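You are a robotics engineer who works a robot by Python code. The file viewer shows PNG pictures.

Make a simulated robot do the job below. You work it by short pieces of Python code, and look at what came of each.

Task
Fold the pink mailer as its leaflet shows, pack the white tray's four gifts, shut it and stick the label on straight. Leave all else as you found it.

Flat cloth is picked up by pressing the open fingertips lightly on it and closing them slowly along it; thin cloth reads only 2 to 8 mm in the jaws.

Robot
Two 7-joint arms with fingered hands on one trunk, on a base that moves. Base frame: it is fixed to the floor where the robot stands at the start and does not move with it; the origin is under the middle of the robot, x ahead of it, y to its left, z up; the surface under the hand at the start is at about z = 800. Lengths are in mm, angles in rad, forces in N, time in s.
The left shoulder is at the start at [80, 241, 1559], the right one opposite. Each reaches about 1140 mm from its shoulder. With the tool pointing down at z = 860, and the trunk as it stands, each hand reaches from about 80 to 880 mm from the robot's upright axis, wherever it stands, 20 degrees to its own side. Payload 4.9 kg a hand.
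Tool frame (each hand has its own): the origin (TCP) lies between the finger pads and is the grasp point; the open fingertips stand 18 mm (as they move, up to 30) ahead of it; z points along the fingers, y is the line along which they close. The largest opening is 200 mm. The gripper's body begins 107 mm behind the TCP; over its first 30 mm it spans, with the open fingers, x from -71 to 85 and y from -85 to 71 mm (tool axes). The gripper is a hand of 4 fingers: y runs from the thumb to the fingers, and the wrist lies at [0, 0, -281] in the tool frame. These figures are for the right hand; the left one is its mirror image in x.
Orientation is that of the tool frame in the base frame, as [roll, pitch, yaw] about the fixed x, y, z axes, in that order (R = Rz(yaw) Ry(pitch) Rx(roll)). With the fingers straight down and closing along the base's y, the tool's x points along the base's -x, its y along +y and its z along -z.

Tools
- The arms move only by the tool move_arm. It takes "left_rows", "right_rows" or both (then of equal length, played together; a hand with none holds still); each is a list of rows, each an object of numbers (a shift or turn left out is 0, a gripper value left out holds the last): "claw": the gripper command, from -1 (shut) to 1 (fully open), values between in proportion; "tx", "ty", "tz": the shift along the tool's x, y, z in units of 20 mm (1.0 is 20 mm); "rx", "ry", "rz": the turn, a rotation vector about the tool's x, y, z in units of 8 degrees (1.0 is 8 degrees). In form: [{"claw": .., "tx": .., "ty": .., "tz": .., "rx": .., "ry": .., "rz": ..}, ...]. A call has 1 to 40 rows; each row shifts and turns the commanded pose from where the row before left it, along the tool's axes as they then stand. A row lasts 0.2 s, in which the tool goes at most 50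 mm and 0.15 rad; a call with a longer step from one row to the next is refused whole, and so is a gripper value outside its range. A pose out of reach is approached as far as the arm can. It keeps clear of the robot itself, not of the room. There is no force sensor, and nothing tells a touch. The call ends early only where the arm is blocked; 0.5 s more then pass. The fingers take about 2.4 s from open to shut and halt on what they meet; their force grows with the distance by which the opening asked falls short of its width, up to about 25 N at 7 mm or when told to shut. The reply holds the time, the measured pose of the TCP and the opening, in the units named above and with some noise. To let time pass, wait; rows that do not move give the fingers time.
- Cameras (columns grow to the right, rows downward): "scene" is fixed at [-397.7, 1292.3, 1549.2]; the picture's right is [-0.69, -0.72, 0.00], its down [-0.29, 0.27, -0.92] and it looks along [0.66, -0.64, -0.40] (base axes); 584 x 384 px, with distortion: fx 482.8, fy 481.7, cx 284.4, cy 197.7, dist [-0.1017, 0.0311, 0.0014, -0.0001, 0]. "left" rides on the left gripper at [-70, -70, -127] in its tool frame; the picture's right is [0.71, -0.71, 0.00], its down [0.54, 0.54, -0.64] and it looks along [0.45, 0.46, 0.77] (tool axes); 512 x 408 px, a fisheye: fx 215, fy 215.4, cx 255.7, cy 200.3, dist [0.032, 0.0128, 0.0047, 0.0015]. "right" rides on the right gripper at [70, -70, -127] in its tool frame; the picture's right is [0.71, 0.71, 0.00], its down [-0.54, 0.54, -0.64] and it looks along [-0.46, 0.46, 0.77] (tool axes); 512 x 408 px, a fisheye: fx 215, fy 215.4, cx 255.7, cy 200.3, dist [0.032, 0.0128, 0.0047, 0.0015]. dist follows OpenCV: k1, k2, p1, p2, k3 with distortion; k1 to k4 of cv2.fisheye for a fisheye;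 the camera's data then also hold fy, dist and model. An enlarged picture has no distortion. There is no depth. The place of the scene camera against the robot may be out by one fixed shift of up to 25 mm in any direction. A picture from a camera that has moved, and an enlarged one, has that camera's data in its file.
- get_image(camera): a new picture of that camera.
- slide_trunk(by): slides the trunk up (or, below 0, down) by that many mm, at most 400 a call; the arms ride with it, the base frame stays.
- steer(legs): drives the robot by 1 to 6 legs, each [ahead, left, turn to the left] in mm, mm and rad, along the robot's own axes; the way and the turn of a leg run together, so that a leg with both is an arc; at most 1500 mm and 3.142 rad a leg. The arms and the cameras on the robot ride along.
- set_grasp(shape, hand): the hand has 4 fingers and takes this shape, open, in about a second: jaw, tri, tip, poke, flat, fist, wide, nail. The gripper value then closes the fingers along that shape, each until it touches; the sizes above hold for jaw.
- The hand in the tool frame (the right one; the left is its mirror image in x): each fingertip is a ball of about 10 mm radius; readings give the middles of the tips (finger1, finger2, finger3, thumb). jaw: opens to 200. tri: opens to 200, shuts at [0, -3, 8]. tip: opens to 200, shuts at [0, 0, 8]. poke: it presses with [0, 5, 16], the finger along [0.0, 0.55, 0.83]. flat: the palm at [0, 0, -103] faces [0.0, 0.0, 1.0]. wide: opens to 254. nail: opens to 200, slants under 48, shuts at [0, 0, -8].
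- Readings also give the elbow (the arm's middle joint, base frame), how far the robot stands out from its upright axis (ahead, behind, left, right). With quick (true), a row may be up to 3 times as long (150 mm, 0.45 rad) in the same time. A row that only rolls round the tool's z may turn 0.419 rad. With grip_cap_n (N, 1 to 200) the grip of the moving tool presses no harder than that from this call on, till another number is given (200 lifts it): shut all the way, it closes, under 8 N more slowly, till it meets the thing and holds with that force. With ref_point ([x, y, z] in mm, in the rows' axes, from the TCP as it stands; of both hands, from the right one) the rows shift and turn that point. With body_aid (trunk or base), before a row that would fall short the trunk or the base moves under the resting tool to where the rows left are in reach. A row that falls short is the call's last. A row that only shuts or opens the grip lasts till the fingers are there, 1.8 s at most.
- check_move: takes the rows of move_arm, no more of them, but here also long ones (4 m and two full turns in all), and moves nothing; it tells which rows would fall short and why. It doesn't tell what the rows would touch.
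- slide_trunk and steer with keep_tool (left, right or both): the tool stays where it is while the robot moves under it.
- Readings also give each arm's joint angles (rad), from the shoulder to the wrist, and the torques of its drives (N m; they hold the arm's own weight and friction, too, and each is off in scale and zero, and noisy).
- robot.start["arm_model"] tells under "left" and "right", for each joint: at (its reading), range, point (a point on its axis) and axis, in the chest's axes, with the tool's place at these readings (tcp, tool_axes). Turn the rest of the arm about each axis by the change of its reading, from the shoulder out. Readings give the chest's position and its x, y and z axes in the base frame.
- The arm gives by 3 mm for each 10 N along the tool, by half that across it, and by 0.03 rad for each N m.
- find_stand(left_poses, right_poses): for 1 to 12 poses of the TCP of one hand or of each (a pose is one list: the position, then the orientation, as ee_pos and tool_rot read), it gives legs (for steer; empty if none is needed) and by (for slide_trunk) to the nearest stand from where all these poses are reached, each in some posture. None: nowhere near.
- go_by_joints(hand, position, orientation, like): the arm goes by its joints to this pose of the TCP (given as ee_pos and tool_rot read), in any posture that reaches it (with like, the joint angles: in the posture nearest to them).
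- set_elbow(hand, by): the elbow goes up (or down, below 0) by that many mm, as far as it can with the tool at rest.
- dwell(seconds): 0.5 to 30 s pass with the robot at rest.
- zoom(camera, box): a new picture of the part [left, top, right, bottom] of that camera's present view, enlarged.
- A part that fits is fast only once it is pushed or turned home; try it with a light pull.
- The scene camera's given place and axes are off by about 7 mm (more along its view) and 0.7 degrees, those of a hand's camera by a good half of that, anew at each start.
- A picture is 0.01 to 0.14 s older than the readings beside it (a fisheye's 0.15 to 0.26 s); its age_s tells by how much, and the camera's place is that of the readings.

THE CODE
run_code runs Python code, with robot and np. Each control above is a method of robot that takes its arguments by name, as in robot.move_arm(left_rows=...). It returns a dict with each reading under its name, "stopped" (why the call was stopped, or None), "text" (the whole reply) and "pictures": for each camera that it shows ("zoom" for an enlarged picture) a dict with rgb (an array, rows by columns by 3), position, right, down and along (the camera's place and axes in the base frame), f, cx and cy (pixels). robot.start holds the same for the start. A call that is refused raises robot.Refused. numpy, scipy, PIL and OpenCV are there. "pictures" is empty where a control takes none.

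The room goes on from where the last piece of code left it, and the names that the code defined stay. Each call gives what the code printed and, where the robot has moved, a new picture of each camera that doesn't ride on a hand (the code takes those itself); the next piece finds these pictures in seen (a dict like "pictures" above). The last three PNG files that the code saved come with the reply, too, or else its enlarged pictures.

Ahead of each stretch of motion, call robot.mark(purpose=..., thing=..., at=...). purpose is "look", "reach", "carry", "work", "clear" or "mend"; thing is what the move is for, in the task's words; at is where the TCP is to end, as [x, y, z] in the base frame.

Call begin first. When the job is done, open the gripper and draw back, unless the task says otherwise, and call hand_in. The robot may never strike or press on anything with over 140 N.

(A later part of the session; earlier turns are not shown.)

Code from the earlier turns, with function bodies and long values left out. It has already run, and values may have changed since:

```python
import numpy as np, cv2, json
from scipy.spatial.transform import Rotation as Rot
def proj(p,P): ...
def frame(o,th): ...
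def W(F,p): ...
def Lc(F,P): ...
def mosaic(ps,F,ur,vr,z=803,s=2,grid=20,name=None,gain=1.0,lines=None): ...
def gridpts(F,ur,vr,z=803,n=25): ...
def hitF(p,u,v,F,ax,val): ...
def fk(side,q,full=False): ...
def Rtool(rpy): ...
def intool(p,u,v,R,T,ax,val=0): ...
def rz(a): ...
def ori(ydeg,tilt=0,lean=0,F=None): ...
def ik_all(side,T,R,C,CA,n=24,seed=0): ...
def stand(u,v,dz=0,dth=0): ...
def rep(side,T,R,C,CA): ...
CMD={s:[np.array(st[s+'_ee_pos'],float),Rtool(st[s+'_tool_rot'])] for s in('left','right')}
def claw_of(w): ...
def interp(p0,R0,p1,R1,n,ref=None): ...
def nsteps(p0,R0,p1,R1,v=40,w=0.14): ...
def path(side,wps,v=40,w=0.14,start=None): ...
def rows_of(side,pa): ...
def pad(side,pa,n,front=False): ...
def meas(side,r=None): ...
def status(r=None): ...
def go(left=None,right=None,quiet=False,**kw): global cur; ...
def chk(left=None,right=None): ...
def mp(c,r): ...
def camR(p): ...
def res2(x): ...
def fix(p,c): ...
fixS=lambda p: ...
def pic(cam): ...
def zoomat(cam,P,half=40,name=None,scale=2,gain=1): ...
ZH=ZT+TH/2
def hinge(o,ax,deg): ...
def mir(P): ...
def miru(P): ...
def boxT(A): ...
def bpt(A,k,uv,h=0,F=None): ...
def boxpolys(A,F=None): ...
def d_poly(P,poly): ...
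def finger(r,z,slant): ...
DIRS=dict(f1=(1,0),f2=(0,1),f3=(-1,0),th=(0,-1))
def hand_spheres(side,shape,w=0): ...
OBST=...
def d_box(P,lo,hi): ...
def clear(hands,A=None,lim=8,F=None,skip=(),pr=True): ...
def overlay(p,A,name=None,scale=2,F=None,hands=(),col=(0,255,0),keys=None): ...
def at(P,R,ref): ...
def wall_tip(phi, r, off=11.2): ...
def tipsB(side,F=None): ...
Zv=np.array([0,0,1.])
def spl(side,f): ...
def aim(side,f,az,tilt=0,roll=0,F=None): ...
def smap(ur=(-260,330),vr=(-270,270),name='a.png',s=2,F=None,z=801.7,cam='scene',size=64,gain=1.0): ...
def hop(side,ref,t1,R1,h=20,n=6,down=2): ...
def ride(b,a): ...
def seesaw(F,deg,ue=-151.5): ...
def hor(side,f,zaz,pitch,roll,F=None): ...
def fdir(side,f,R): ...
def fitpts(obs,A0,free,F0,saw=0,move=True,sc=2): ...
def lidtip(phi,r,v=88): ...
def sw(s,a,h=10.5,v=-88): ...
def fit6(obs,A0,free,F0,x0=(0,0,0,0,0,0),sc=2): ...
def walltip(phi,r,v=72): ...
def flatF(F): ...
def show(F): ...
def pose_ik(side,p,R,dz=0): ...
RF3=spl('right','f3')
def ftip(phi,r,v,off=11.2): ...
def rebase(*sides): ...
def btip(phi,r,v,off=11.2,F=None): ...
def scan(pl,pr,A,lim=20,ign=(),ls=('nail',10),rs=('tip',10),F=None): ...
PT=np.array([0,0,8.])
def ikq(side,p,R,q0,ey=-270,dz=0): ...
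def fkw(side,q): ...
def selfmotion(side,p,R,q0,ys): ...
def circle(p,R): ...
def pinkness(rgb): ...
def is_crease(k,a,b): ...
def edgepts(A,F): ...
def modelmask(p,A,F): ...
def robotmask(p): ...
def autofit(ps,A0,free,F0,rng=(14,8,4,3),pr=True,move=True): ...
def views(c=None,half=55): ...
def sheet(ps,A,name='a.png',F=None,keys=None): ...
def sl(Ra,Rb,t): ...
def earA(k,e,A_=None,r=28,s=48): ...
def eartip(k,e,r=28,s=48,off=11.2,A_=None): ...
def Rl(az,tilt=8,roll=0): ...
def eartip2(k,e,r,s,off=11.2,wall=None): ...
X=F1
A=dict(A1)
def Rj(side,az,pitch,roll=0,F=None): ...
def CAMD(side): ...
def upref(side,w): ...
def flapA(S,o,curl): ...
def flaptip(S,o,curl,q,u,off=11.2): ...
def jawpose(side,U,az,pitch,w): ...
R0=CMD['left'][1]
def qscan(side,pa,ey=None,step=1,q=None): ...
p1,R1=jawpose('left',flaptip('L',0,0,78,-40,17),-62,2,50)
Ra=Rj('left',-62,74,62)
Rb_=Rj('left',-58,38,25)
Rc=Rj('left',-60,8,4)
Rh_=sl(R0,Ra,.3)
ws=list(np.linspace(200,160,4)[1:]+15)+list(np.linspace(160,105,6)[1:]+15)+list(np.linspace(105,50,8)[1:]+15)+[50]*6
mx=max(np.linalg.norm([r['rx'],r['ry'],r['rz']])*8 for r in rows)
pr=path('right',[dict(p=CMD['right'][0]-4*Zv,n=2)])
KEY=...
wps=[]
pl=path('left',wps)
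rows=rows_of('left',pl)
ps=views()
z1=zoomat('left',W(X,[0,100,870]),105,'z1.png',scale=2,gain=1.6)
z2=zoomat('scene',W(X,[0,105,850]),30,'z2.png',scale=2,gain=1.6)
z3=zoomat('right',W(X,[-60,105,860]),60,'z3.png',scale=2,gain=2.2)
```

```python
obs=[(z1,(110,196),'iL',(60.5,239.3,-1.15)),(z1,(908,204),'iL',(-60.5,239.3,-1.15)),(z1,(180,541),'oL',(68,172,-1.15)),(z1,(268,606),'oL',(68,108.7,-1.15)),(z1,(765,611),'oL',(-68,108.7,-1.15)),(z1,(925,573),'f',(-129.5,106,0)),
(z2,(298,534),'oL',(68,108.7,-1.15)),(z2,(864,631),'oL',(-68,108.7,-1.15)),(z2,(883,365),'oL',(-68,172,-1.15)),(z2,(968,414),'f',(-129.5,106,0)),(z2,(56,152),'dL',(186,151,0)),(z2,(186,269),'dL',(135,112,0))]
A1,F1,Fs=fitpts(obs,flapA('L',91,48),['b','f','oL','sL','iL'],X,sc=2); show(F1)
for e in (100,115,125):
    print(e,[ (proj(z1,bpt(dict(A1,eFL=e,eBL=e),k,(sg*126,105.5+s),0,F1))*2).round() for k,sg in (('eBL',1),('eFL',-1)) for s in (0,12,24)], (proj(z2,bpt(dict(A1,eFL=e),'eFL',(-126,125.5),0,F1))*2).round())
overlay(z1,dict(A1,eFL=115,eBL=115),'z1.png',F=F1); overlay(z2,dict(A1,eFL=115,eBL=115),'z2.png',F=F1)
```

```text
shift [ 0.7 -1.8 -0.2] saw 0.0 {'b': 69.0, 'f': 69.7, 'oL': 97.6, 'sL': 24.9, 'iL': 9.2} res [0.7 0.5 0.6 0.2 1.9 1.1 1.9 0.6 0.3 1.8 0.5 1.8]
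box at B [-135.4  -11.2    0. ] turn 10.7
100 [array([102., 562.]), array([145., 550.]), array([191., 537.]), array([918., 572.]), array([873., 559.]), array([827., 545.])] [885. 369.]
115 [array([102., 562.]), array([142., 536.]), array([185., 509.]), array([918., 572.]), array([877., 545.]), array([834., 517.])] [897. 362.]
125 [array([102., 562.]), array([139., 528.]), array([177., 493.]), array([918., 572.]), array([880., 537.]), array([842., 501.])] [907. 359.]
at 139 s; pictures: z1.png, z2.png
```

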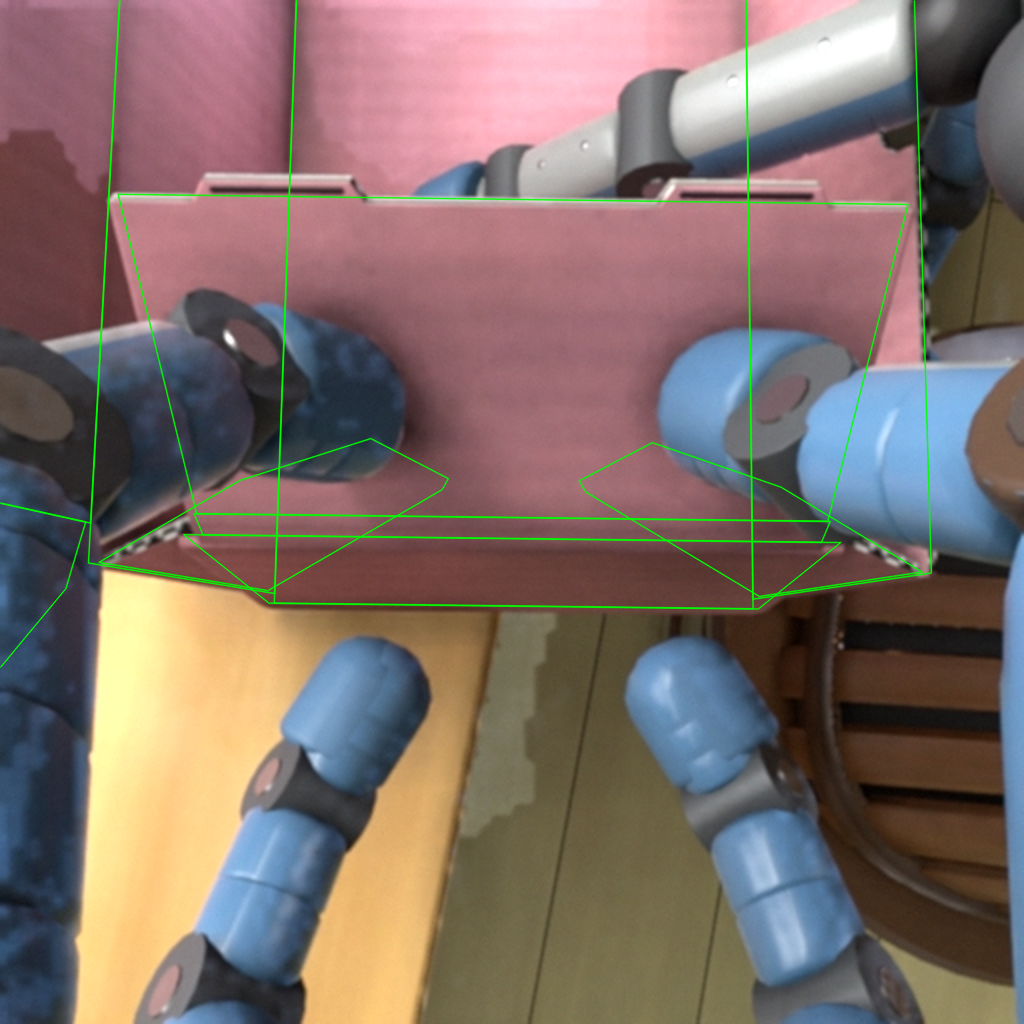

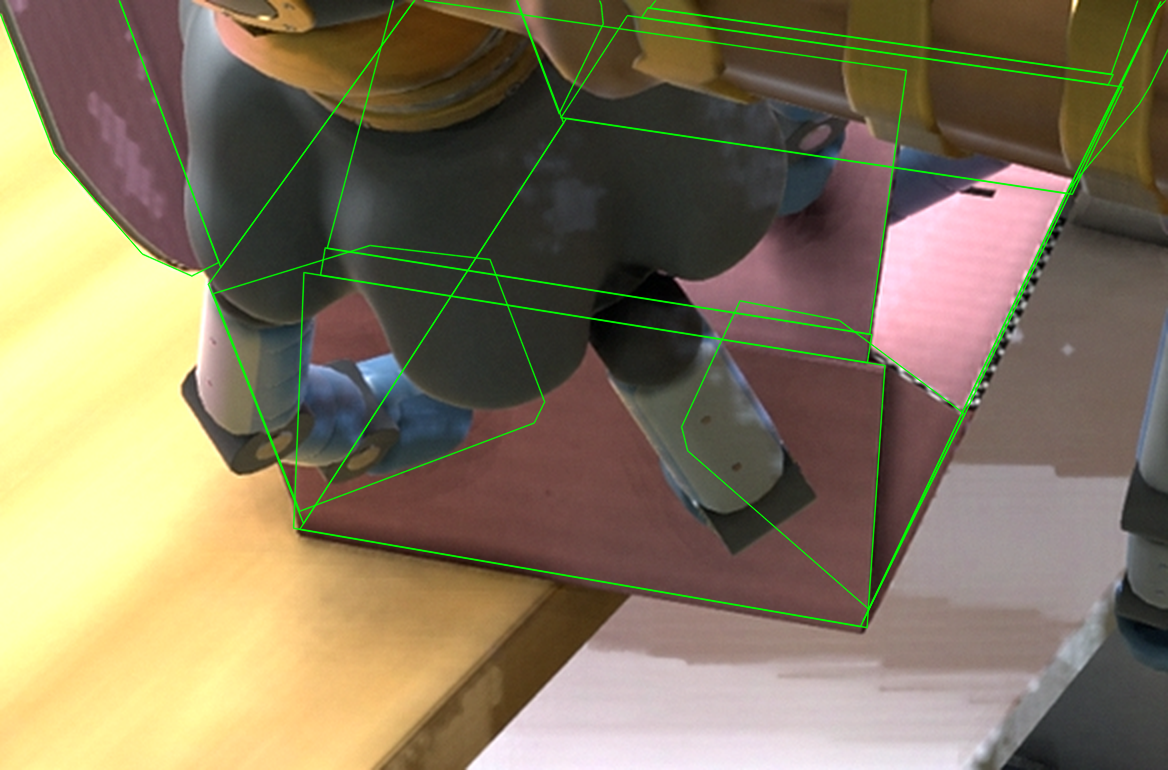

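```python
X=F1; A.update(b=A1['b'],f=A1['f'])
def FA(S,o,s,i,e=90,**k): return dict(A,**{'o'+S:o,'s'+S:s,'i'+S:i,'eF'+S:e,'eB'+S:e},**k)
def pinchpose(side,S,A_,q,zL,vL=None,u=-3,offU=11.2,az=None):
    sg=1 if S=='L' else -1
    U=Lc(X,bpt(A_,'i'+S,(u,sg*(178.3+q)),-offU))
    L=Lc(X,bpt(A_,'o'+S,(u,sg*(108.7+zL)),-11.2))
    if vL is not None: L[1]=sg*vL
    dv=sg*(L[1]-U[1]); dz=U[2]-L[2]; pitch=np.degrees(np.arctan2(dv,dz)); d=np.hypot(dv,dz)/2; w=2*(d*2**.5-10)
    p_,R=jawpose(side,W(X,U),-90*sg,pitch,w)
    return p_,R,w,pitch,U,L
rebase('left')
wps=[]
for o,s,i,zL,vL in [(94,37,13,52,124),(89,48,18,44,122)]:
    p_,R,w,pt,U,L=pinchpose('left','L',FA('L',o,s,i),35,zL,vL); print(round(w),round(pt),U.round(1),L.round(1)); wps.append(dict(p=p_,R=R,g=w,n=2))
print(tipsB('left'))
pl=path('left',wps)
robot.mark(purpose='work',thing='pink mailer: left inner wall',at=[float(x) for x in pl[-1][0]])
go(pl,None)
print(tipsB('right')[2],tipsB('left'))
z1=zoomat('left',W(X,[0,100,860]),105,'z1.png',scale=2,gain=1.6)
z2=zoomat('scene',W(X,[0,105,850]),30,'z2.png',scale=2,gain=1.6)
```

```text
70 45 [ -3.   78.4 898.2] [ -3.  124.  853.3]
73 42 [ -3.   78.2 893.2] [ -3.  122.  844.4]
[[ 27.1  86.  903.2]
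 [ 27.5 130.7 857.4]
 [-36.6 130.5 856.6]
 [-37.9  83.7 903.5]]
t 140.7 stopped: None
left B [-157.1   93.7  874.7] err [1.1 1.2 0.5] [ 0.  -0.3 -0. ] w 72.1 tips [[-46.0, -1.0, 8.2], [0.0, 46.1, 7.6], [46.1, -0.5, 8.2], [-0.1, -47.5, 8.2]] 
    q [-0.489, -0.298, 0.499, 1.792, 0.976, -1.396, 0.878] tq [-1.36, 3.24, 2.14, 11.97, 1.25, 0.33, 0.43] elbow [-613.  295. 1122.]
right B [-259.1  -24.6  776.7] err [ 4.7 -0.5  5.2] [ 0.4 -2.8  0.3] w 10.6 tips [[144.9, 0.5, -12.5], [-0.4, 15.4, 8.3], [-145.9, -0.4, -14.2], [0.4, -15.1, 7.9]] 
    q [-0.286, -0.307, -0.33, 1.803, -0.159, -1.388, -1.117] tq [0.01, -0.99, -0.25, 8.19, 0.22, -2.14, 0.15] elbow [-630. -264. 1120.]
[ 18.6   5.4 810.6] [[ 30.   78.8 894.1]
 [ 31.  123.2 845.5]
 [-34.5 122.5 845.1]
 [-35.4  78.5 894.1]]
at 141 s; pictures: scene, z1.png, z2.png
```

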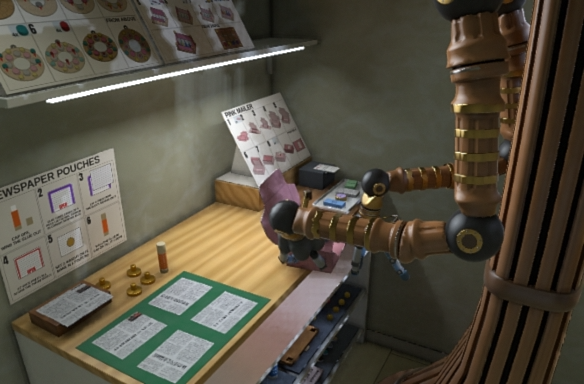

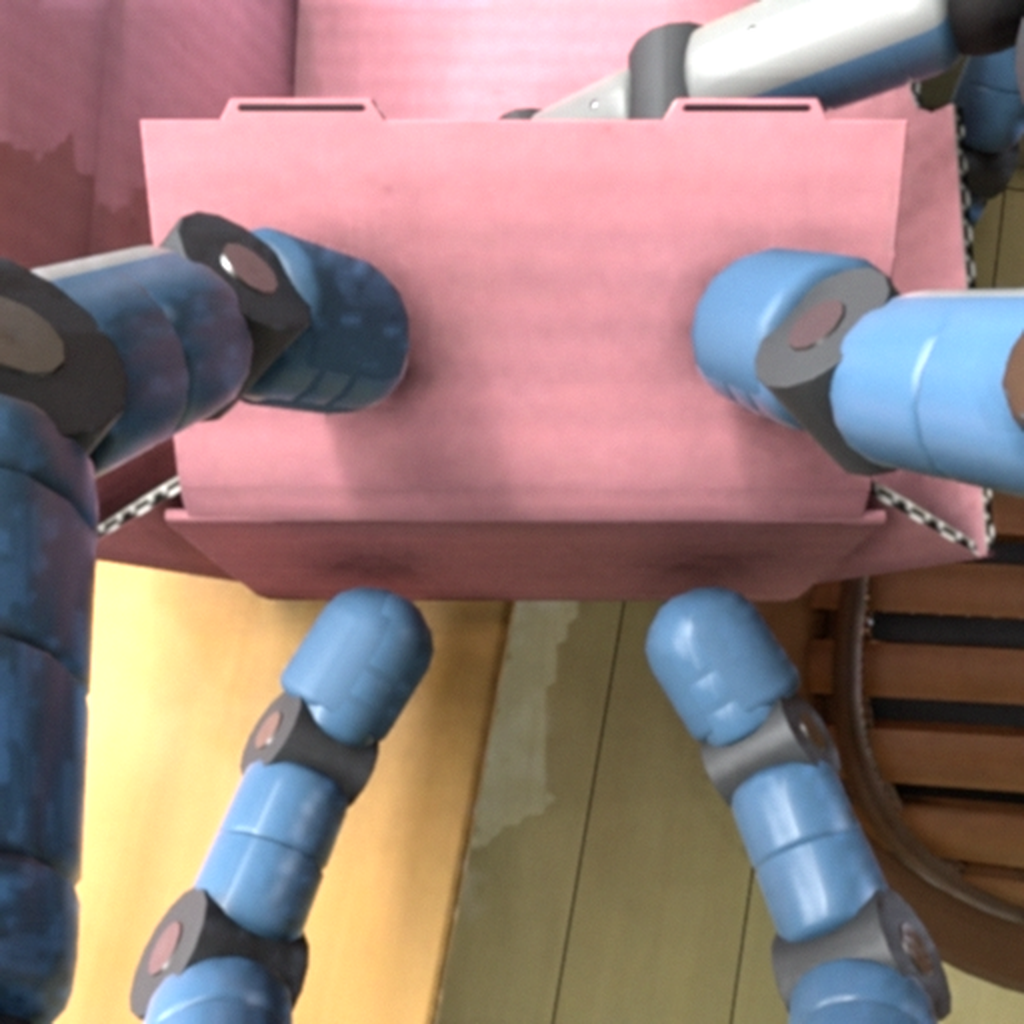

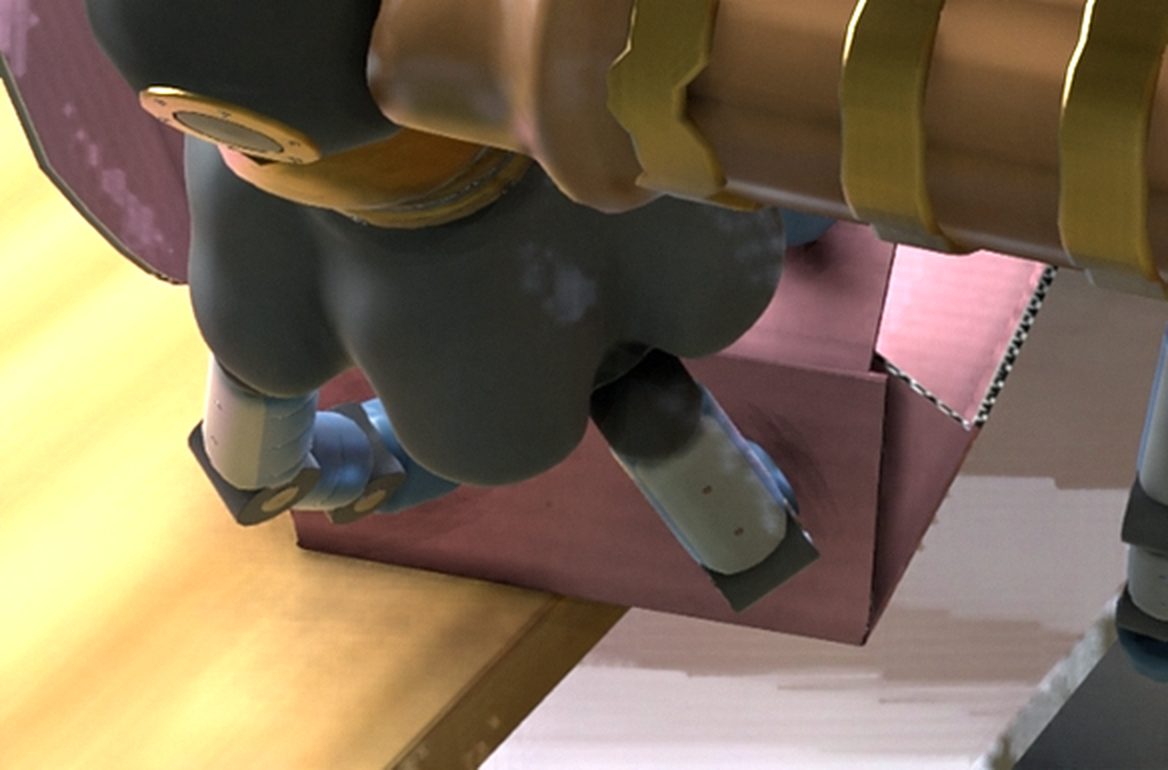

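```python
obs=[(z1,(140,120),'iL',(60.5,239.3,-1.15)),(z1,(906,120),'iL',(-60.5,239.3,-1.15)),(z1,(165,516),'oL',(68,172,-1.15)),(z1,(886,518),'oL',(-68,172,-1.15)),(z1,(265,597),'oL',(68,108.7,-1.15)),(z1,(795,598),'oL',(-68,108.7,-1.15)),(z1,(987,552),'f',(-129.5,106,0)),
(z2,(298,545),'oL',(68,108.7,-1.15)),(z2,(862,644),'oL',(-68,108.7,-1.15)),(z2,(885,374),'oL',(-68,172,-1.15)),(z2,(976,428),'f',(-129.5,106,0)),(z2,(42,166),'dL',(186,151,0)),(z2,(176,282),'dL',(135,112,0))]
A1,F1,Fs=fitpts(obs,FA('L',97,35,15),['b','f','oL','sL','iL'],X,sc=2); show(F1)
overlay(z1,dict(A1,eFL=115,eBL=115),'z1.png',F=F1)
def onpanel(A_,k,P,F):
    return (np.linalg.inv(boxT(A_)[k])@np.r_[Lc(F,P),1])[:3]-[0,0,ZH]
for t in tipsB('left'): print(onpanel(A1,'iL',W(X,t),F1).round(1)-[0,178.3,0], onpanel(A1,'oL',W(X,t),F1).round(1)-[0,108.7,0])
```

```text
shift [-0.8 -0.9 -0.3] saw 0.0 {'b': 66.8, 'f': 68.1, 'oL': 98.7, 'sL': 27.9, 'iL': 23.0} res [0.3 0.1 0.1 0.7 0.7 1.4 0.4 1.4 1.4 0.8 1.3 0.9 2.3]
box at B [-136.2  -12.2    0. ] turn 10.5
[ 30.6  26.5 -14.4] [30.6 96.8 14.4]
[ 31.4 -36.4   5.1] [ 31.4  42.  -22.1]
[-34.1 -35.7   6. ] [-34.1  41.7 -21. ]
[-34.8  27.  -14.1] [-34.8  96.9  15. ]
at 141 s; pictures: z1.png
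```

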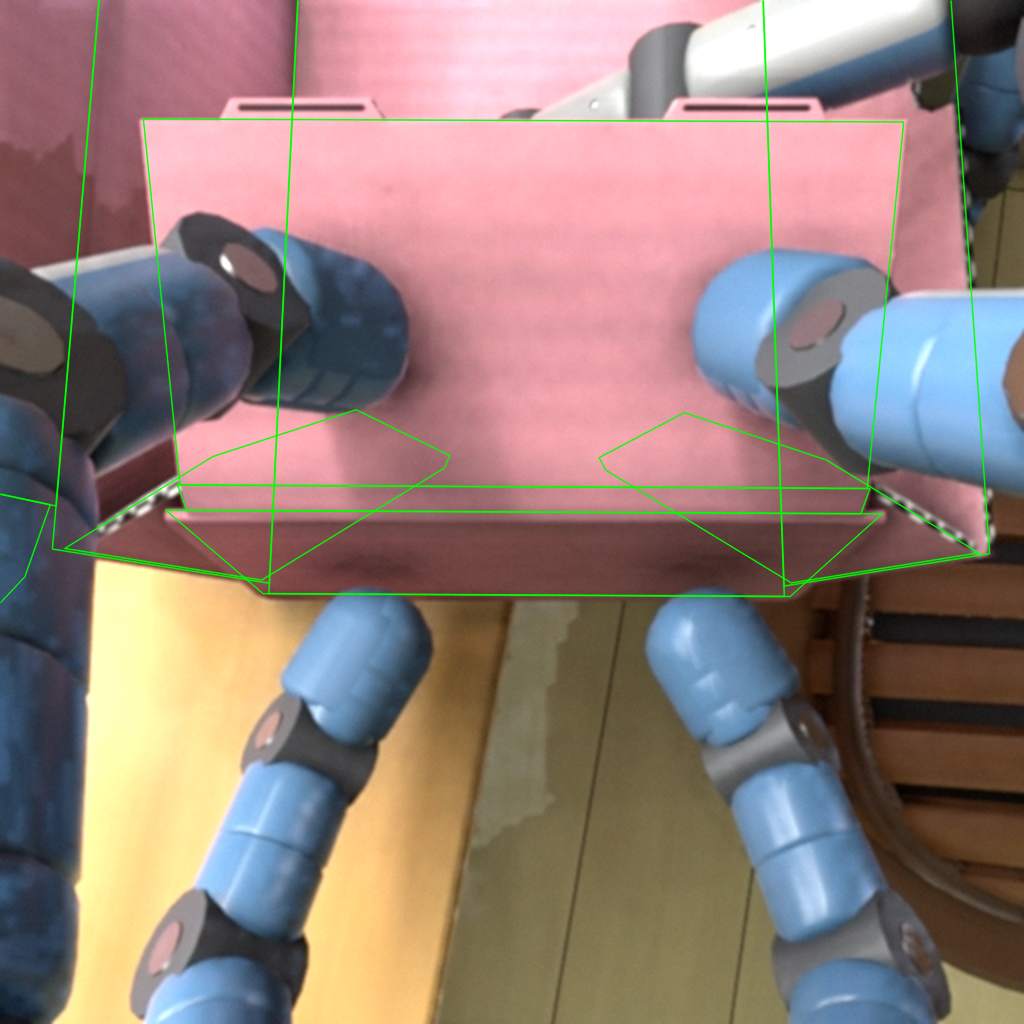

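```python
X=F1; A.update(b=A1['b'],f=A1['f']); Acur=dict(A1,eFL=114,eBL=114)
Aup=FA('L',90,40,25,f=88,b=75)
for az in (0,15,30,40):
  for tilt in (-5,3,10):
    for wd in (10,80):
      R=aim('right','f3',az,tilt,0)
      # slide pin back until a link meets the upright front wall
      for ut in range(0,70):
        p_=at(W(X,[ut,10,808]),R,RF3)
        c=clear([('right','tip',wd,p_,R),('left','jaw',72,*CMD['left'])],Aup,lim=12,pr=False)
        hit_=[x for x in c if x[1].startswith('r:') and x[2] in('f','eFR') and x[0]<=0]
        if hit_: break
      print(az,tilt,wd,'u',ut,hit_[:1],[x for x in c if not x[1].startswith('l:') and x not in hit_ and not x[1].startswith('r:f3.tip')][:4])
```

```text
0 -5 10 u 0 [(-9.7, 'r:f3.prox', 'f')] []
0 -5 80 u 0 [(-9.7, 'r:f3.prox', 'f')] []
0 3 10 u 60 [(-0.3, 'r:f2.prox', 'f')] [(6.0, 'r:f2.prox', 'iL'), (10.3, 'palm', 'th.mid')]
0 3 80 u 60 [(-0.5, 'r:f2.prox', 'f')] [(4.9, 'r:f2.prox', 'iL'), (9.4, 'r:f2.prox', 'eFL'), (10.3, 'palm', 'th.mid')]
0 10 10 u 55 [(-0.6, 'r:th.prox', 'f')] [(2.6, 'r:f2.prox', 'iL'), (9.5, 'palm', 'th.prox')]
0 10 80 u 55 [(-0.6, 'r:f2.prox', 'f')] [(3.2, 'r:f2.prox', 'iL'), (9.3, 'r:f2.prox', 'eFL'), (9.5, 'palm', 'th.prox'), (10.9, 'r:f2.prox', 'sL')]
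15 -5 10 u 0 [(-8.5, 'r:f3.prox', 'f')] []
15 -5 80 u 0 [(-8.5, 'r:f3.prox', 'f')] []
15 3 10 u 43 [(-0.4, 'r:th.prox', 'f')] []
15 3 80 u 36 [(-0.3, 'r:th.prox', 'f')] [(0.3, 'r:th.prox', 'eFR')]
15 10 10 u 39 [(-0.8, 'r:th.prox', 'f')] []
15 10 80 u 30 [(-0.3, 'r:th.prox', 'f')] [(1.7, 'r:th.prox', 'eFR')]
30 -5 10 u 0 [(-2.8, 'r:f3.prox', 'f')] []
30 -5 80 u 0 [(-2.8, 'r:f3.prox', 'f')] [(4.2, 'r:th.prox', 'eFR')]
30 3 10 u 18 [(-0.9, 'r:th.prox', 'f')] []
30 3 80 u 0 [(-0.1, 'r:th.prox', 'eFR')] [(8.3, 'r:f3.prox', 'f')]
30 10 10 u 14 [(-0.3, 'r:th.prox', 'f')] [(2.6, 'r:th.prox', 'eFR')]
30 10 80 u 0 [(-2.5, 'r:th.prox', 'eFR')] [(7.4, 'r:th.mid', 'f')]
40 -5 10 u 0 [(-3.1, 'r:th.prox', 'eFR')] [(1.7, 'r:f3.prox', 'f')]
40 -5 80 u 0 [(-11.4, 'r:th.mid', 'eFR')] [(-3.7, 'r:th.mid', 'oR'), (1.7, 'r:f3.prox', 'f')]
40 3 10 u 0 [(-5.4, 'r:th.prox', 'eFR')] [(1.3, 'r:th.prox', 'f')]
40 3 80 u 0 [(-12.5, 'r:th.mid', 'eFR')] [(-0.3, 'r:th.dist', 'oR'), (6.4, 'r:th.mid', 'f')]
40 10 10 u 0 [(-5.9, 'r:th.prox', 'eFR')] []
40 10 80 u 0 [(-10.6, 'r:th.mid', 'eFR')] [(3.7, 'r:th.mid', 'f'), (6.0, 'r:th.tip', 'oR')]
at 141 s; pictures: none, as the robot has not moved
```

```python
pc,Rc_=CMD['right']; tipc=pc+Rc_@RF3; tipm=W(X,tipsB('right')[2]); print(Lc(X,tipc).round(1),Lc(X,tipm).round(1))
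Rn=aim('right','f3',29,5.5,0)
pr=path('right',[dict(p=at(tipc+[0,0,1.5],Rn,RF3),R=Rn,ref=RF3,n=6)])
scan(None,pr,dict(Acur,f=88),lim=10,ls=('jaw',72),ign=('r:f3.tip','r:f3.dist'))
chk(None,pr)
robot.mark(purpose='work',thing='pink mailer: front wall upright',at=[float(x) for x in pr[-1][0]])
go(None,pr)
print(tipsB('right'),tipsB('left'))
z1=zoomat('left',W(X,[0,100,860]),105,'z1.png',scale=2,gain=1.6)
z2=zoomat('scene',W(X,[0,105,850]),30,'z2.png',scale=2,gain=1.6)
```

```text
[ 15.2   7.3 796. ] [ 19.5   6.3 810.6]
6 rows [(-4.1, 'row0', 'r:f3.prox', 'f'), (-0.3, 'row5', 'r:th.prox', 'f'), (0.9, 'row5', 'r:th.prox', 'eFR'), (2.0, 'row0', 'l:th.tip', 'iL'), (9.1, 'row0', 'l:f3.tip', 'oL')]
every row is in reach
right fingertips at the last pose, as now bent (base frame): [[308.0, 88.0, 826.0], [375.0, 214.0, 792.0], [469.0, 328.0, 800.0], [400.0, 198.0, 792.0]]
t 142.4 stopped: None
left B [-157.3   91.9  874.5] err [ 0.9 -0.5  0.3] [ 0.  -0.3 -0.1] w 71.5 tips [[-46.4, 0.6, 8.5], [0.0, 46.1, 7.6], [46.1, -0.5, 8.2], [-0.2, -46.0, 7.8]] 
    q [-0.489, -0.298, 0.499, 1.794, 0.976, -1.396, 0.878] tq [-1.35, 2.28, 2.59, 11.31, 0.96, 0.08, 0.48] elbow [-613.  295. 1122.]
right B [-228.8  -94.9  803.9] err [ 5.7 -0.5  4.5] [ 1.7 -2.3 -0.7] w 10.5 tips [[144.9, 0.5, -12.5], [-0.4, 15.4, 8.3], [-145.9, -2.1, -13.9], [0.1, -14.0, 7.9]] 
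    q [-0.314, -0.227, -0.138, 1.824, -0.045, -1.642, -1.801] tq [-0.24, 2.74, -0.75, 9.38, -0.41, -2.24, -0.41] elbow [-594. -266. 1114.]
[[-233.3 -132.5  823. ]
 [-113.3  -51.   795.6]
 [  23.8    3.   811.1]
 [ -99.8  -77.1  796. ]] [[ 31.4  78.3 893.1]
 [ 30.9 122.4 845.3]
 [-34.6 121.6 844.9]
 [-34.2  78.5 893.4]]
at 142 s; pictures: scene, z1.png, z2.png
```

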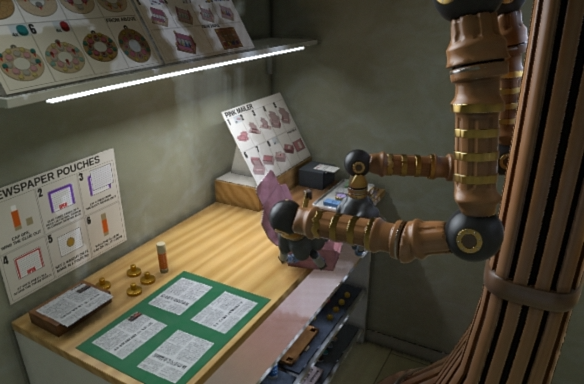

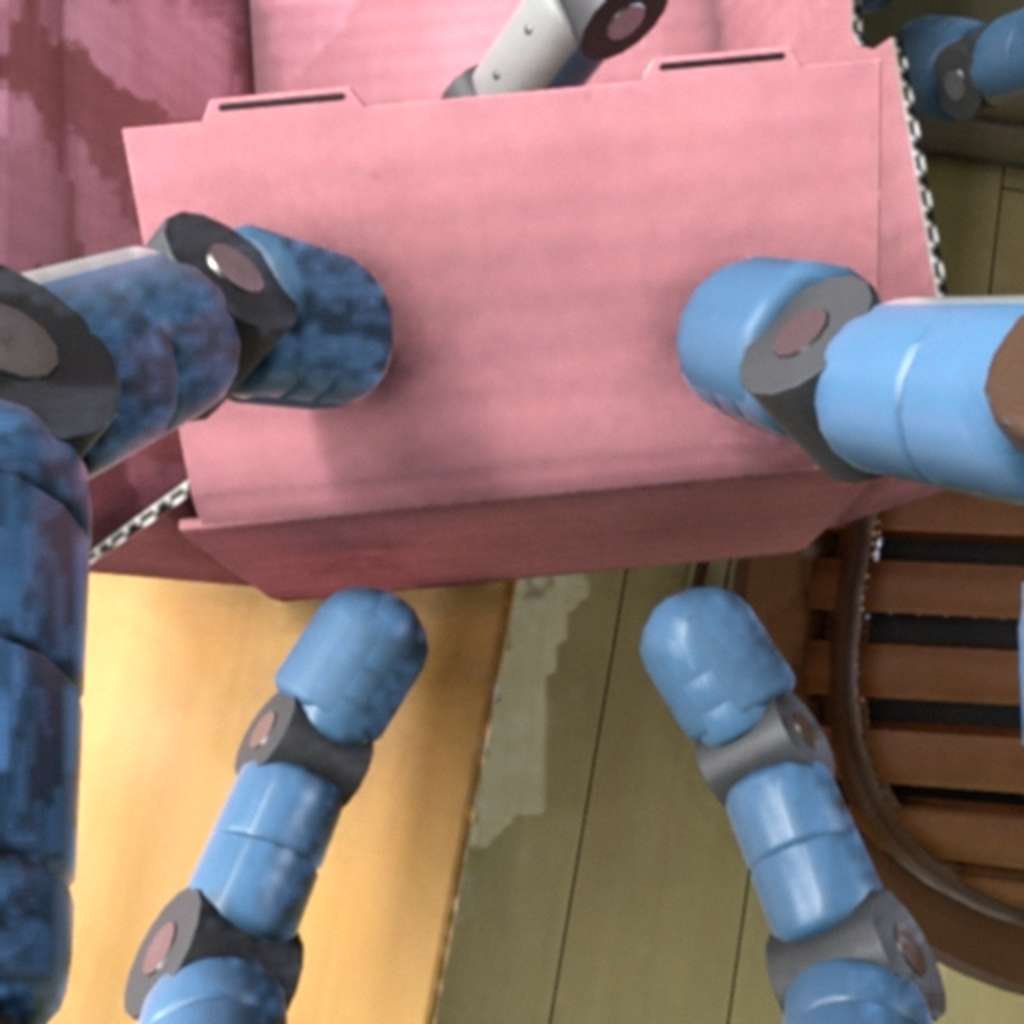

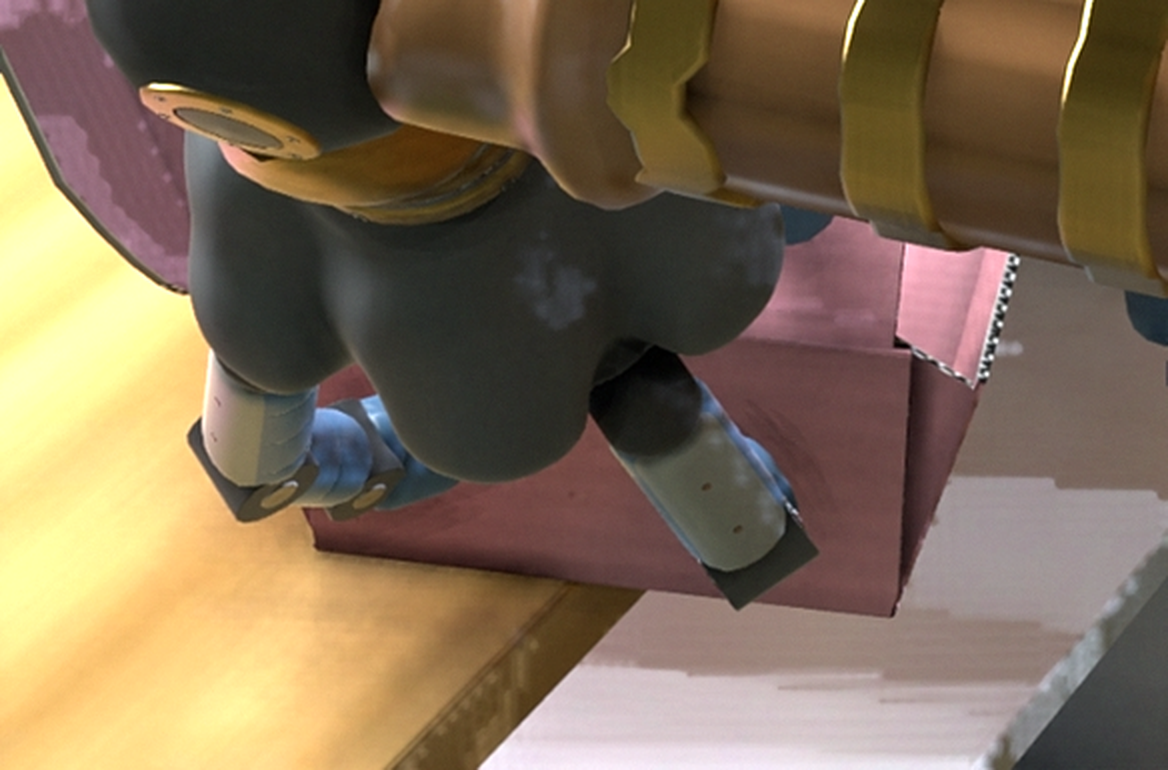

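```python
obs=[(z1,(122,130),'iL',(60.5,239.3,-1.15)),(z1,(879,60),'iL',(-60.5,239.3,-1.15)),(z1,(179,525),'oL',(68,172,-1.15)),(z1,(283,601),'oL',(68,108.7,-1.15)),(z1,(800,549),'oL',(-68,108.7,-1.15)),
(z2,(315,548),'oL',(68,108.7,-1.15)),(z2,(893,616),'oL',(-68,108.7,-1.15)),(z2,(910,350),'oL',(-68,172,-1.15)),(z2,(981,386),'f',(-129.5,106,0)),(z2,(55,182),'dL',(186,151,0)),(z2,(184,293),'dL',(135,112,0))]
A1,F1,Fs=fitpts(obs,dict(Acur,f=75),['b','f','oL','sL','iL'],X,sc=2); show(F1)
for t in tipsB('left'): print(onpanel(A1,'iL',W(X,t),F1).round(1)-[0,178.3,0], onpanel(A1,'oL',W(X,t),F1).round(1)-[0,108.7,0])
ps=views(); sheet(ps,dict(A1,eFL=116,eBL=114),'a.png',F=F1)
print(tipsB('right',F1))
```

```text
shift [ 7.9 -4.8  5.6] saw -0.0 {'b': 65.1, 'f': 73.3, 'oL': 98.2, 'sL': 30.9, 'iL': 19.2} res [0.2 0.2 0.4 1.6 1.2 1.4 1.  0.6 1.2 0.8 2. ]
box at B [-128.3  -17.     0. ] turn 16.0
[ 32.6  25.  -13.9] [32.6 95.3 13.5]
[ 36.3 -37.5   3.8] [ 36.3  41.8 -23.1]
[-28.9 -42.4   1.2] [-28.9  40.6 -28.6]
[-32.7  19.6 -17.6] [-32.7  94.7   7. ]
[[-251.3 -102.4  823. ]
 [-124.   -33.   795.6]
 [  17.7    7.5  811.1]
 [-113.1  -60.3  796. ]]
at 142 s; pictures: a.png
```

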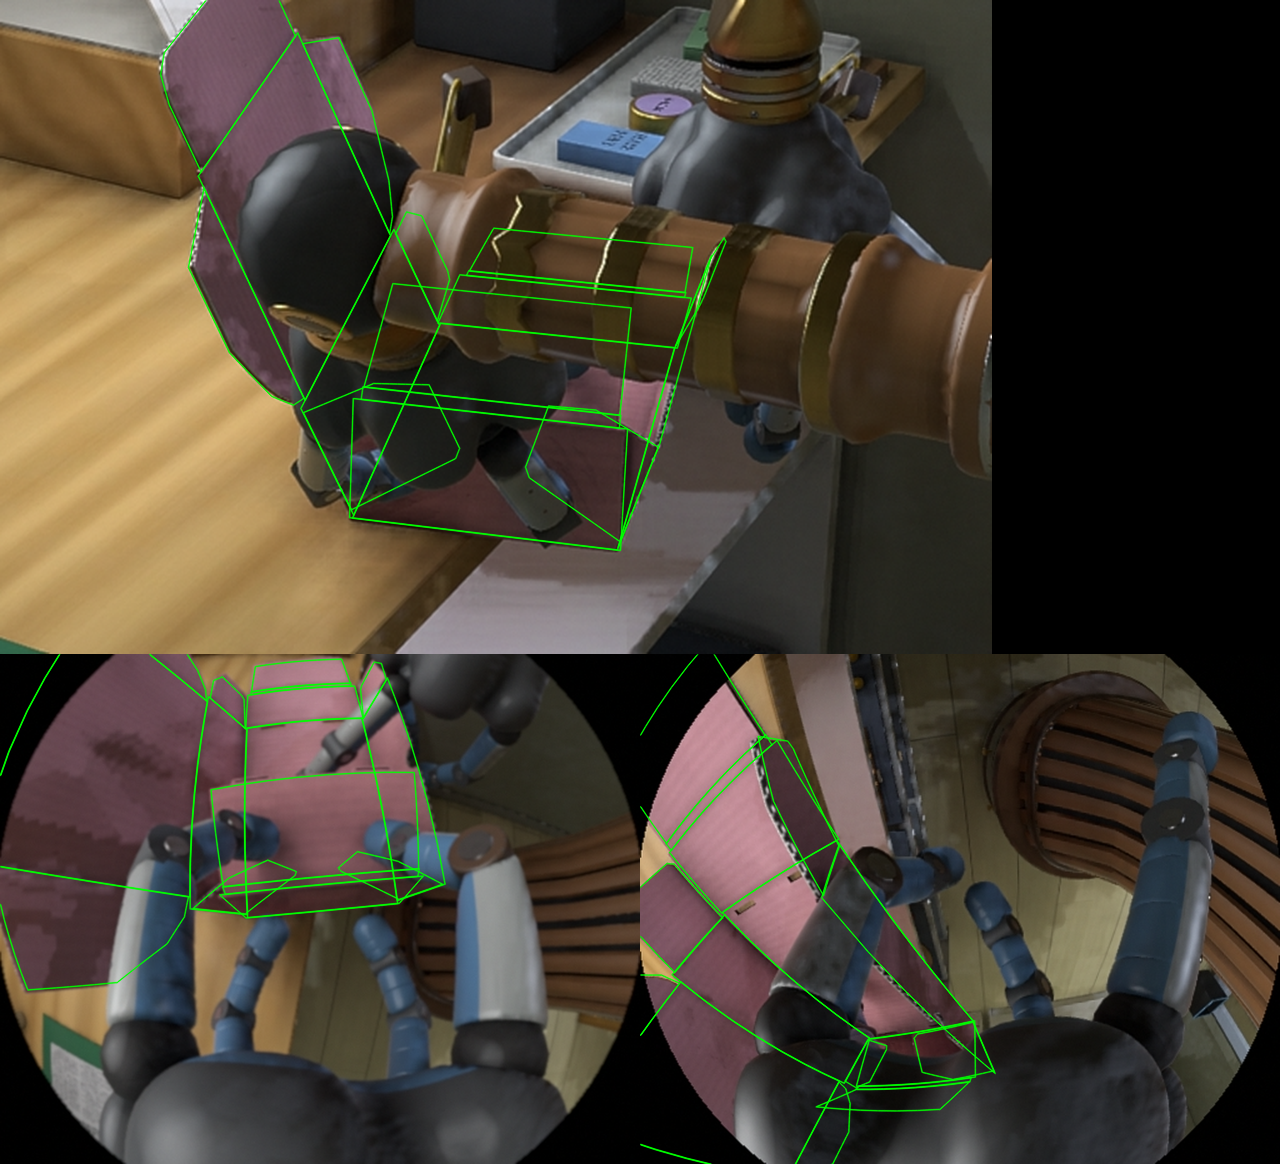

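```python
X=F1; A.update(b=A1['b'],f=A1['f'])
_hs=hand_spheres
def hand_spheres(side,shape,w=0):
    if shape!='wide' or w<=200: return _hs(side,'jaw' if shape=='wide' else shape,w)
    r=w/2+10; k=(w-200)/54; J=finger(r,8-17*k,-13-25*k); S,N=_hs(side,'jaw',200); S=S.copy(); m=1 if side=='right' else -1; j=0
    for kk in DIRS:
        dx,dy=DIRS[kk]
        for i in range(3):
            for t in np.linspace(0,1,6)[1:]:
                q=J[i]+(J[i+1]-J[i])*t; S[j,:3]=[m*dx*q[0],dy*q[0],q[1]]; j+=1
    return S,N
OBST['gifts']=([-95,-565,800],[0,-305,850])
def calpose(c,tau,psi,pitch,F=None):
    """right hand from the right; c = middle of the tips; tau lifts f2; psi turns about the vertical"""
    F=F or X; R=np.array([[0,1,0],[0,0,1],[1,0,0.]])  # columns: x=up, y=+u, z=+v
    R=Rot.from_euler('z',psi,degrees=True).as_matrix()@Rot.from_euler('y',-tau,degrees=True).as_matrix()@Rot.from_euler('x',-pitch,degrees=True).as_matrix()@R
    R=F['R']@R; return at(W(F,c),R,PT),R
def tips_of(side,shape,w,p,R):
    S,N=hand_spheres(side,shape,w); return {n[:2]:Lc(X,R@S[i,:3]+p).round(1) for i,n in enumerate(N) if n.endswith('.tip')}
Afin=FA('L',80,20,12,e=85,f=87,b=89,lid=3)
for tau,psi,pitch,cv,cz in [(11.5,0,48,-97,869),(11.5,-3,48,-97,869),(14,-3,46,-97,871),(14,-5,46,-95,871),(17,-4,42,-96,875),(20,-4,40,-96,880),(14,3,46,-97,871)]:
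    p_,R=calpose([-1,cv,cz],tau,psi,pitch); t=tips_of('right','jaw',142,p_,R)
    print((tau,psi,pitch),t['th'],t['f2'],t['f3'],[x for x in clear([('right','jaw',142,p_,R)],Afin,lim=8,pr=False)])
```

```text
(11.5, 0, 48) [-80.4 -97.  852.9] [ 78.4 -97.  885.1] [   9.8 -157.2  815.9] [(-12.3, 'r:f2.prox', 'dR'), (-0.4, 'r:f2.dist', 'lid'), (-0.0, 'r:th.tip', 'f'), (0.2, 'r:th.dist', 'eFR'), (4.1, 'r:f3.tip', 'oR'), (6.4, 'r:f3.tip', 'table')]
(11.5, -3, 48) [-80.3 -92.8 852.9] [  78.3 -101.2  885.1] [   6.6 -157.7  815.9] [(-9.1, 'r:f2.prox', 'dR'), (-0.1, 'r:th.tip', 'f'), (0.8, 'r:f2.tip', 'lid'), (1.2, 'r:th.dist', 'eFR'), (4.1, 'r:f3.tip', 'oR'), (6.4, 'r:f3.tip', 'table')]
(14, -3, 46) [-79.5 -92.9 851.4] [  77.5 -101.1  890.6] [   9.5 -155.9  816.4] [(-11.8, 'r:f2.prox', 'dR'), (-0.8, 'r:th.tip', 'f'), (0.2, 'r:f2.tip', 'lid'), (0.5, 'r:th.dist', 'eFR'), (4.6, 'r:f3.tip', 'oR'), (6.9, 'r:f3.tip', 'table')]
(14, -5, 46) [-79.3 -88.2 851.4] [  77.3 -101.8  890.6] [   7.5 -154.2  816.4] [(-13.4, 'r:f2.prox', 'dR'), (-1.0, 'r:th.tip', 'f'), (0.3, 'r:f2.tip', 'lid'), (2.3, 'r:th.dist', 'eFR'), (4.6, 'r:f3.tip', 'oR'), (6.9, 'r:f3.tip', 'table')]
(17, -4, 42) [-78.3 -90.6 851.3] [  76.3 -101.4  898.7] [  12.8 -151.3  817.4] [(-9.8, 'r:f2.prox', 'dR'), (-2.0, 'r:th.tip', 'f'), (-0.5, 'r:f2.tip', 'lid'), (0.4, 'r:th.dist', 'eFR'), (5.6, 'r:f3.tip', 'oR'), (7.9, 'r:f3.tip', 'table')]
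(20, -4, 40) [-76.9 -90.7 852.3] [  74.9 -101.3  907.7] [  16.5 -149.4  821.7] [(-10.7, 'r:f2.mid', 'dR'), (-3.4, 'r:th.tip', 'f'), (-1.5, 'r:f2.tip', 'lid'), (-0.7, 'r:th.dist', 'eFR')]
(14, 3, 46) [ -79.5 -101.1  851.4] [ 77.5 -92.9 890.6] [  15.6 -154.5  816.4] [(-13.0, 'r:f2.prox', 'dR'), (-2.2, 'r:f2.dist', 'lid'), (-1.5, 'r:th.dist', 'eFR'), (-0.8, 'r:th.dist', 'f'), (4.6, 'r:f3.tip', 'oR'), (6.9, 'r:f3.tip', 'table')]
at 142 s; pictures: none, as the robot has not moved
```

```python
Aent=FA('L',80,20,12,e=85,f=73,b=67,lid=1)
from scipy.optimize import minimize
def entry_cost(x,pr_=False):
    cu,cv,cz,tau,psi,pitch,w=x; w=min(w,254)
    p_,R=calpose([cu,cv,cz],tau,psi,pitch); t=tips_of('right','wide',w,p_,R); cost=0; worst=[]
    for back in (0,25,50,80):
        c=clear([('right','wide',w,p_+back*(-X['R'][:,1]*0.85+Zv*0.5),R)],Aent,lim=12,pr=False); worst+=c
        cost+=sum((12-d)**2 for d,_,_ in c)*(1 if back==0 else .5)
    cost+=2*max(0,t['th'][2]-853)**2+max(0,-104-t['th'][1])**2+max(0,-118-t['f2'][1])**2+0.02*(tau-13)**2+0.02*(psi+4)**2+0.02*(pitch-47)**2+max(0,x[6]-254)**2
    if pr_: print(np.round(x,1),t,sorted(worst)[:6])
    return cost
best=None
for x0 in ([20,-110,890,20,-5,50,245],[25,-112,880,12,-5,58,250]):
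    s=minimize(entry_cost,x0,method='Powell',options=dict(maxfev=700,xtol=.3,ftol=1e-2)); print(round(s.fun,1)); entry_cost(s.x,True)
```

```text
622.3
[  22.  -102.9  891.    19.9   -4.1   50.9  248. ] {'f1': array([ -3.9,  -6.3, 981.5]), 'f2': array([ 143. , -121.1,  947.7]), 'f3': array([  38.6, -217.9,  822.6]), 'th': array([-108.3, -103.1,  856.4])} [(-9.7, 'r:f2.dist', 'dR'), (-2.5, 'r:f2.dist', 'dR'), (9.3, 'r:th.dist', 'f'), (10.1, 'r:th.dist', 'eFR'), (10.8, 'r:f3.tip', 'iR')]
0.0
[-498.1  -40.4  783.5   13.    -4.    47.  -182. ] {'f1': array([-489.8, -100.4,  729.6]), 'f2': array([-576.8,  -34.9,  765.2]), 'f3': array([-506.4,   19.5,  837.3]), 'th': array([-419.4,  -45.9,  801.7])} []
at 142 s; pictures: none, as the robot has not moved
```

```python
rebase('left'); print(tipsB('left'))
wps=[]
for U,pt,w in [([-2,98,906],42,72),([-3,120,920],41,72),([-3,134,928],41,72)]:
    p_,R=jawpose('left',W(X,U),-90,pt,w); wps.append(dict(p=p_,R=R,n=2 if U[1]<130 else 1))
pl=path('left',wps)
robot.mark(purpose='mend',thing='pink mailer: left side wall leaning in',at=[float(x) for x in pl[-1][0]])
go(pl,None)
print(tipsB('right')[2],tipsB('left'))
z1=zoomat('left',W(X,[0,105,870]),115,'z1.png',scale=2,gain=1.4)
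ps=views(); sheet(ps,FA('L',80,20,12,e=88,f=76,b=70),'a.png')
```

```text
[[ 32.6  81.7 893.1]
 [ 36.3 125.7 845.3]
 [-29.  131.2 844.9]
 [-32.7  88.2 893.4]]
t 144.0 stopped: None
left B [-173.3  136.7  907.3] err [ 2.4 -0.6 -1.4] [-0.   0.3 -0. ] w 71.2 tips [[-45.6, 0.1, 8.1], [0.0, 46.1, 7.6], [46.1, -0.5, 8.2], [-0.2, -46.0, 7.8]] 
    q [-0.454, -0.386, 0.546, 1.908, 1.038, -1.407, 0.941] tq [-1.34, 0.89, 3.66, 11.97, 1.68, 0.05, 0.38] elbow [-646.  307. 1133.]
right B [-228.9  -94.5  805.2] err [ 5.5 -0.1  5.8] [ 1.6 -2.4 -0.6] w 11.4 tips [[144.9, 0.5, -12.5], [-0.4, 15.4, 8.3], [-142.9, 1.4, -11.7], [0.1, -13.8, 7.5]] 
    q [-0.314, -0.225, -0.138, 1.827, -0.045, -1.646, -1.803] tq [-0.82, 1.71, -0.93, 8.79, -0.16, -1.77, -0.38] elbow [-594. -266. 1114.]
[ 13.3  10.3 810.3] [[ 31.6 132.9 926.1]
 [ 31.6 175.8 877.5]
 [-33.9 175.1 877.8]
 [-33.1 132.8 927. ]]
at 144 s; pictures: scene, z1.png, a.png
```

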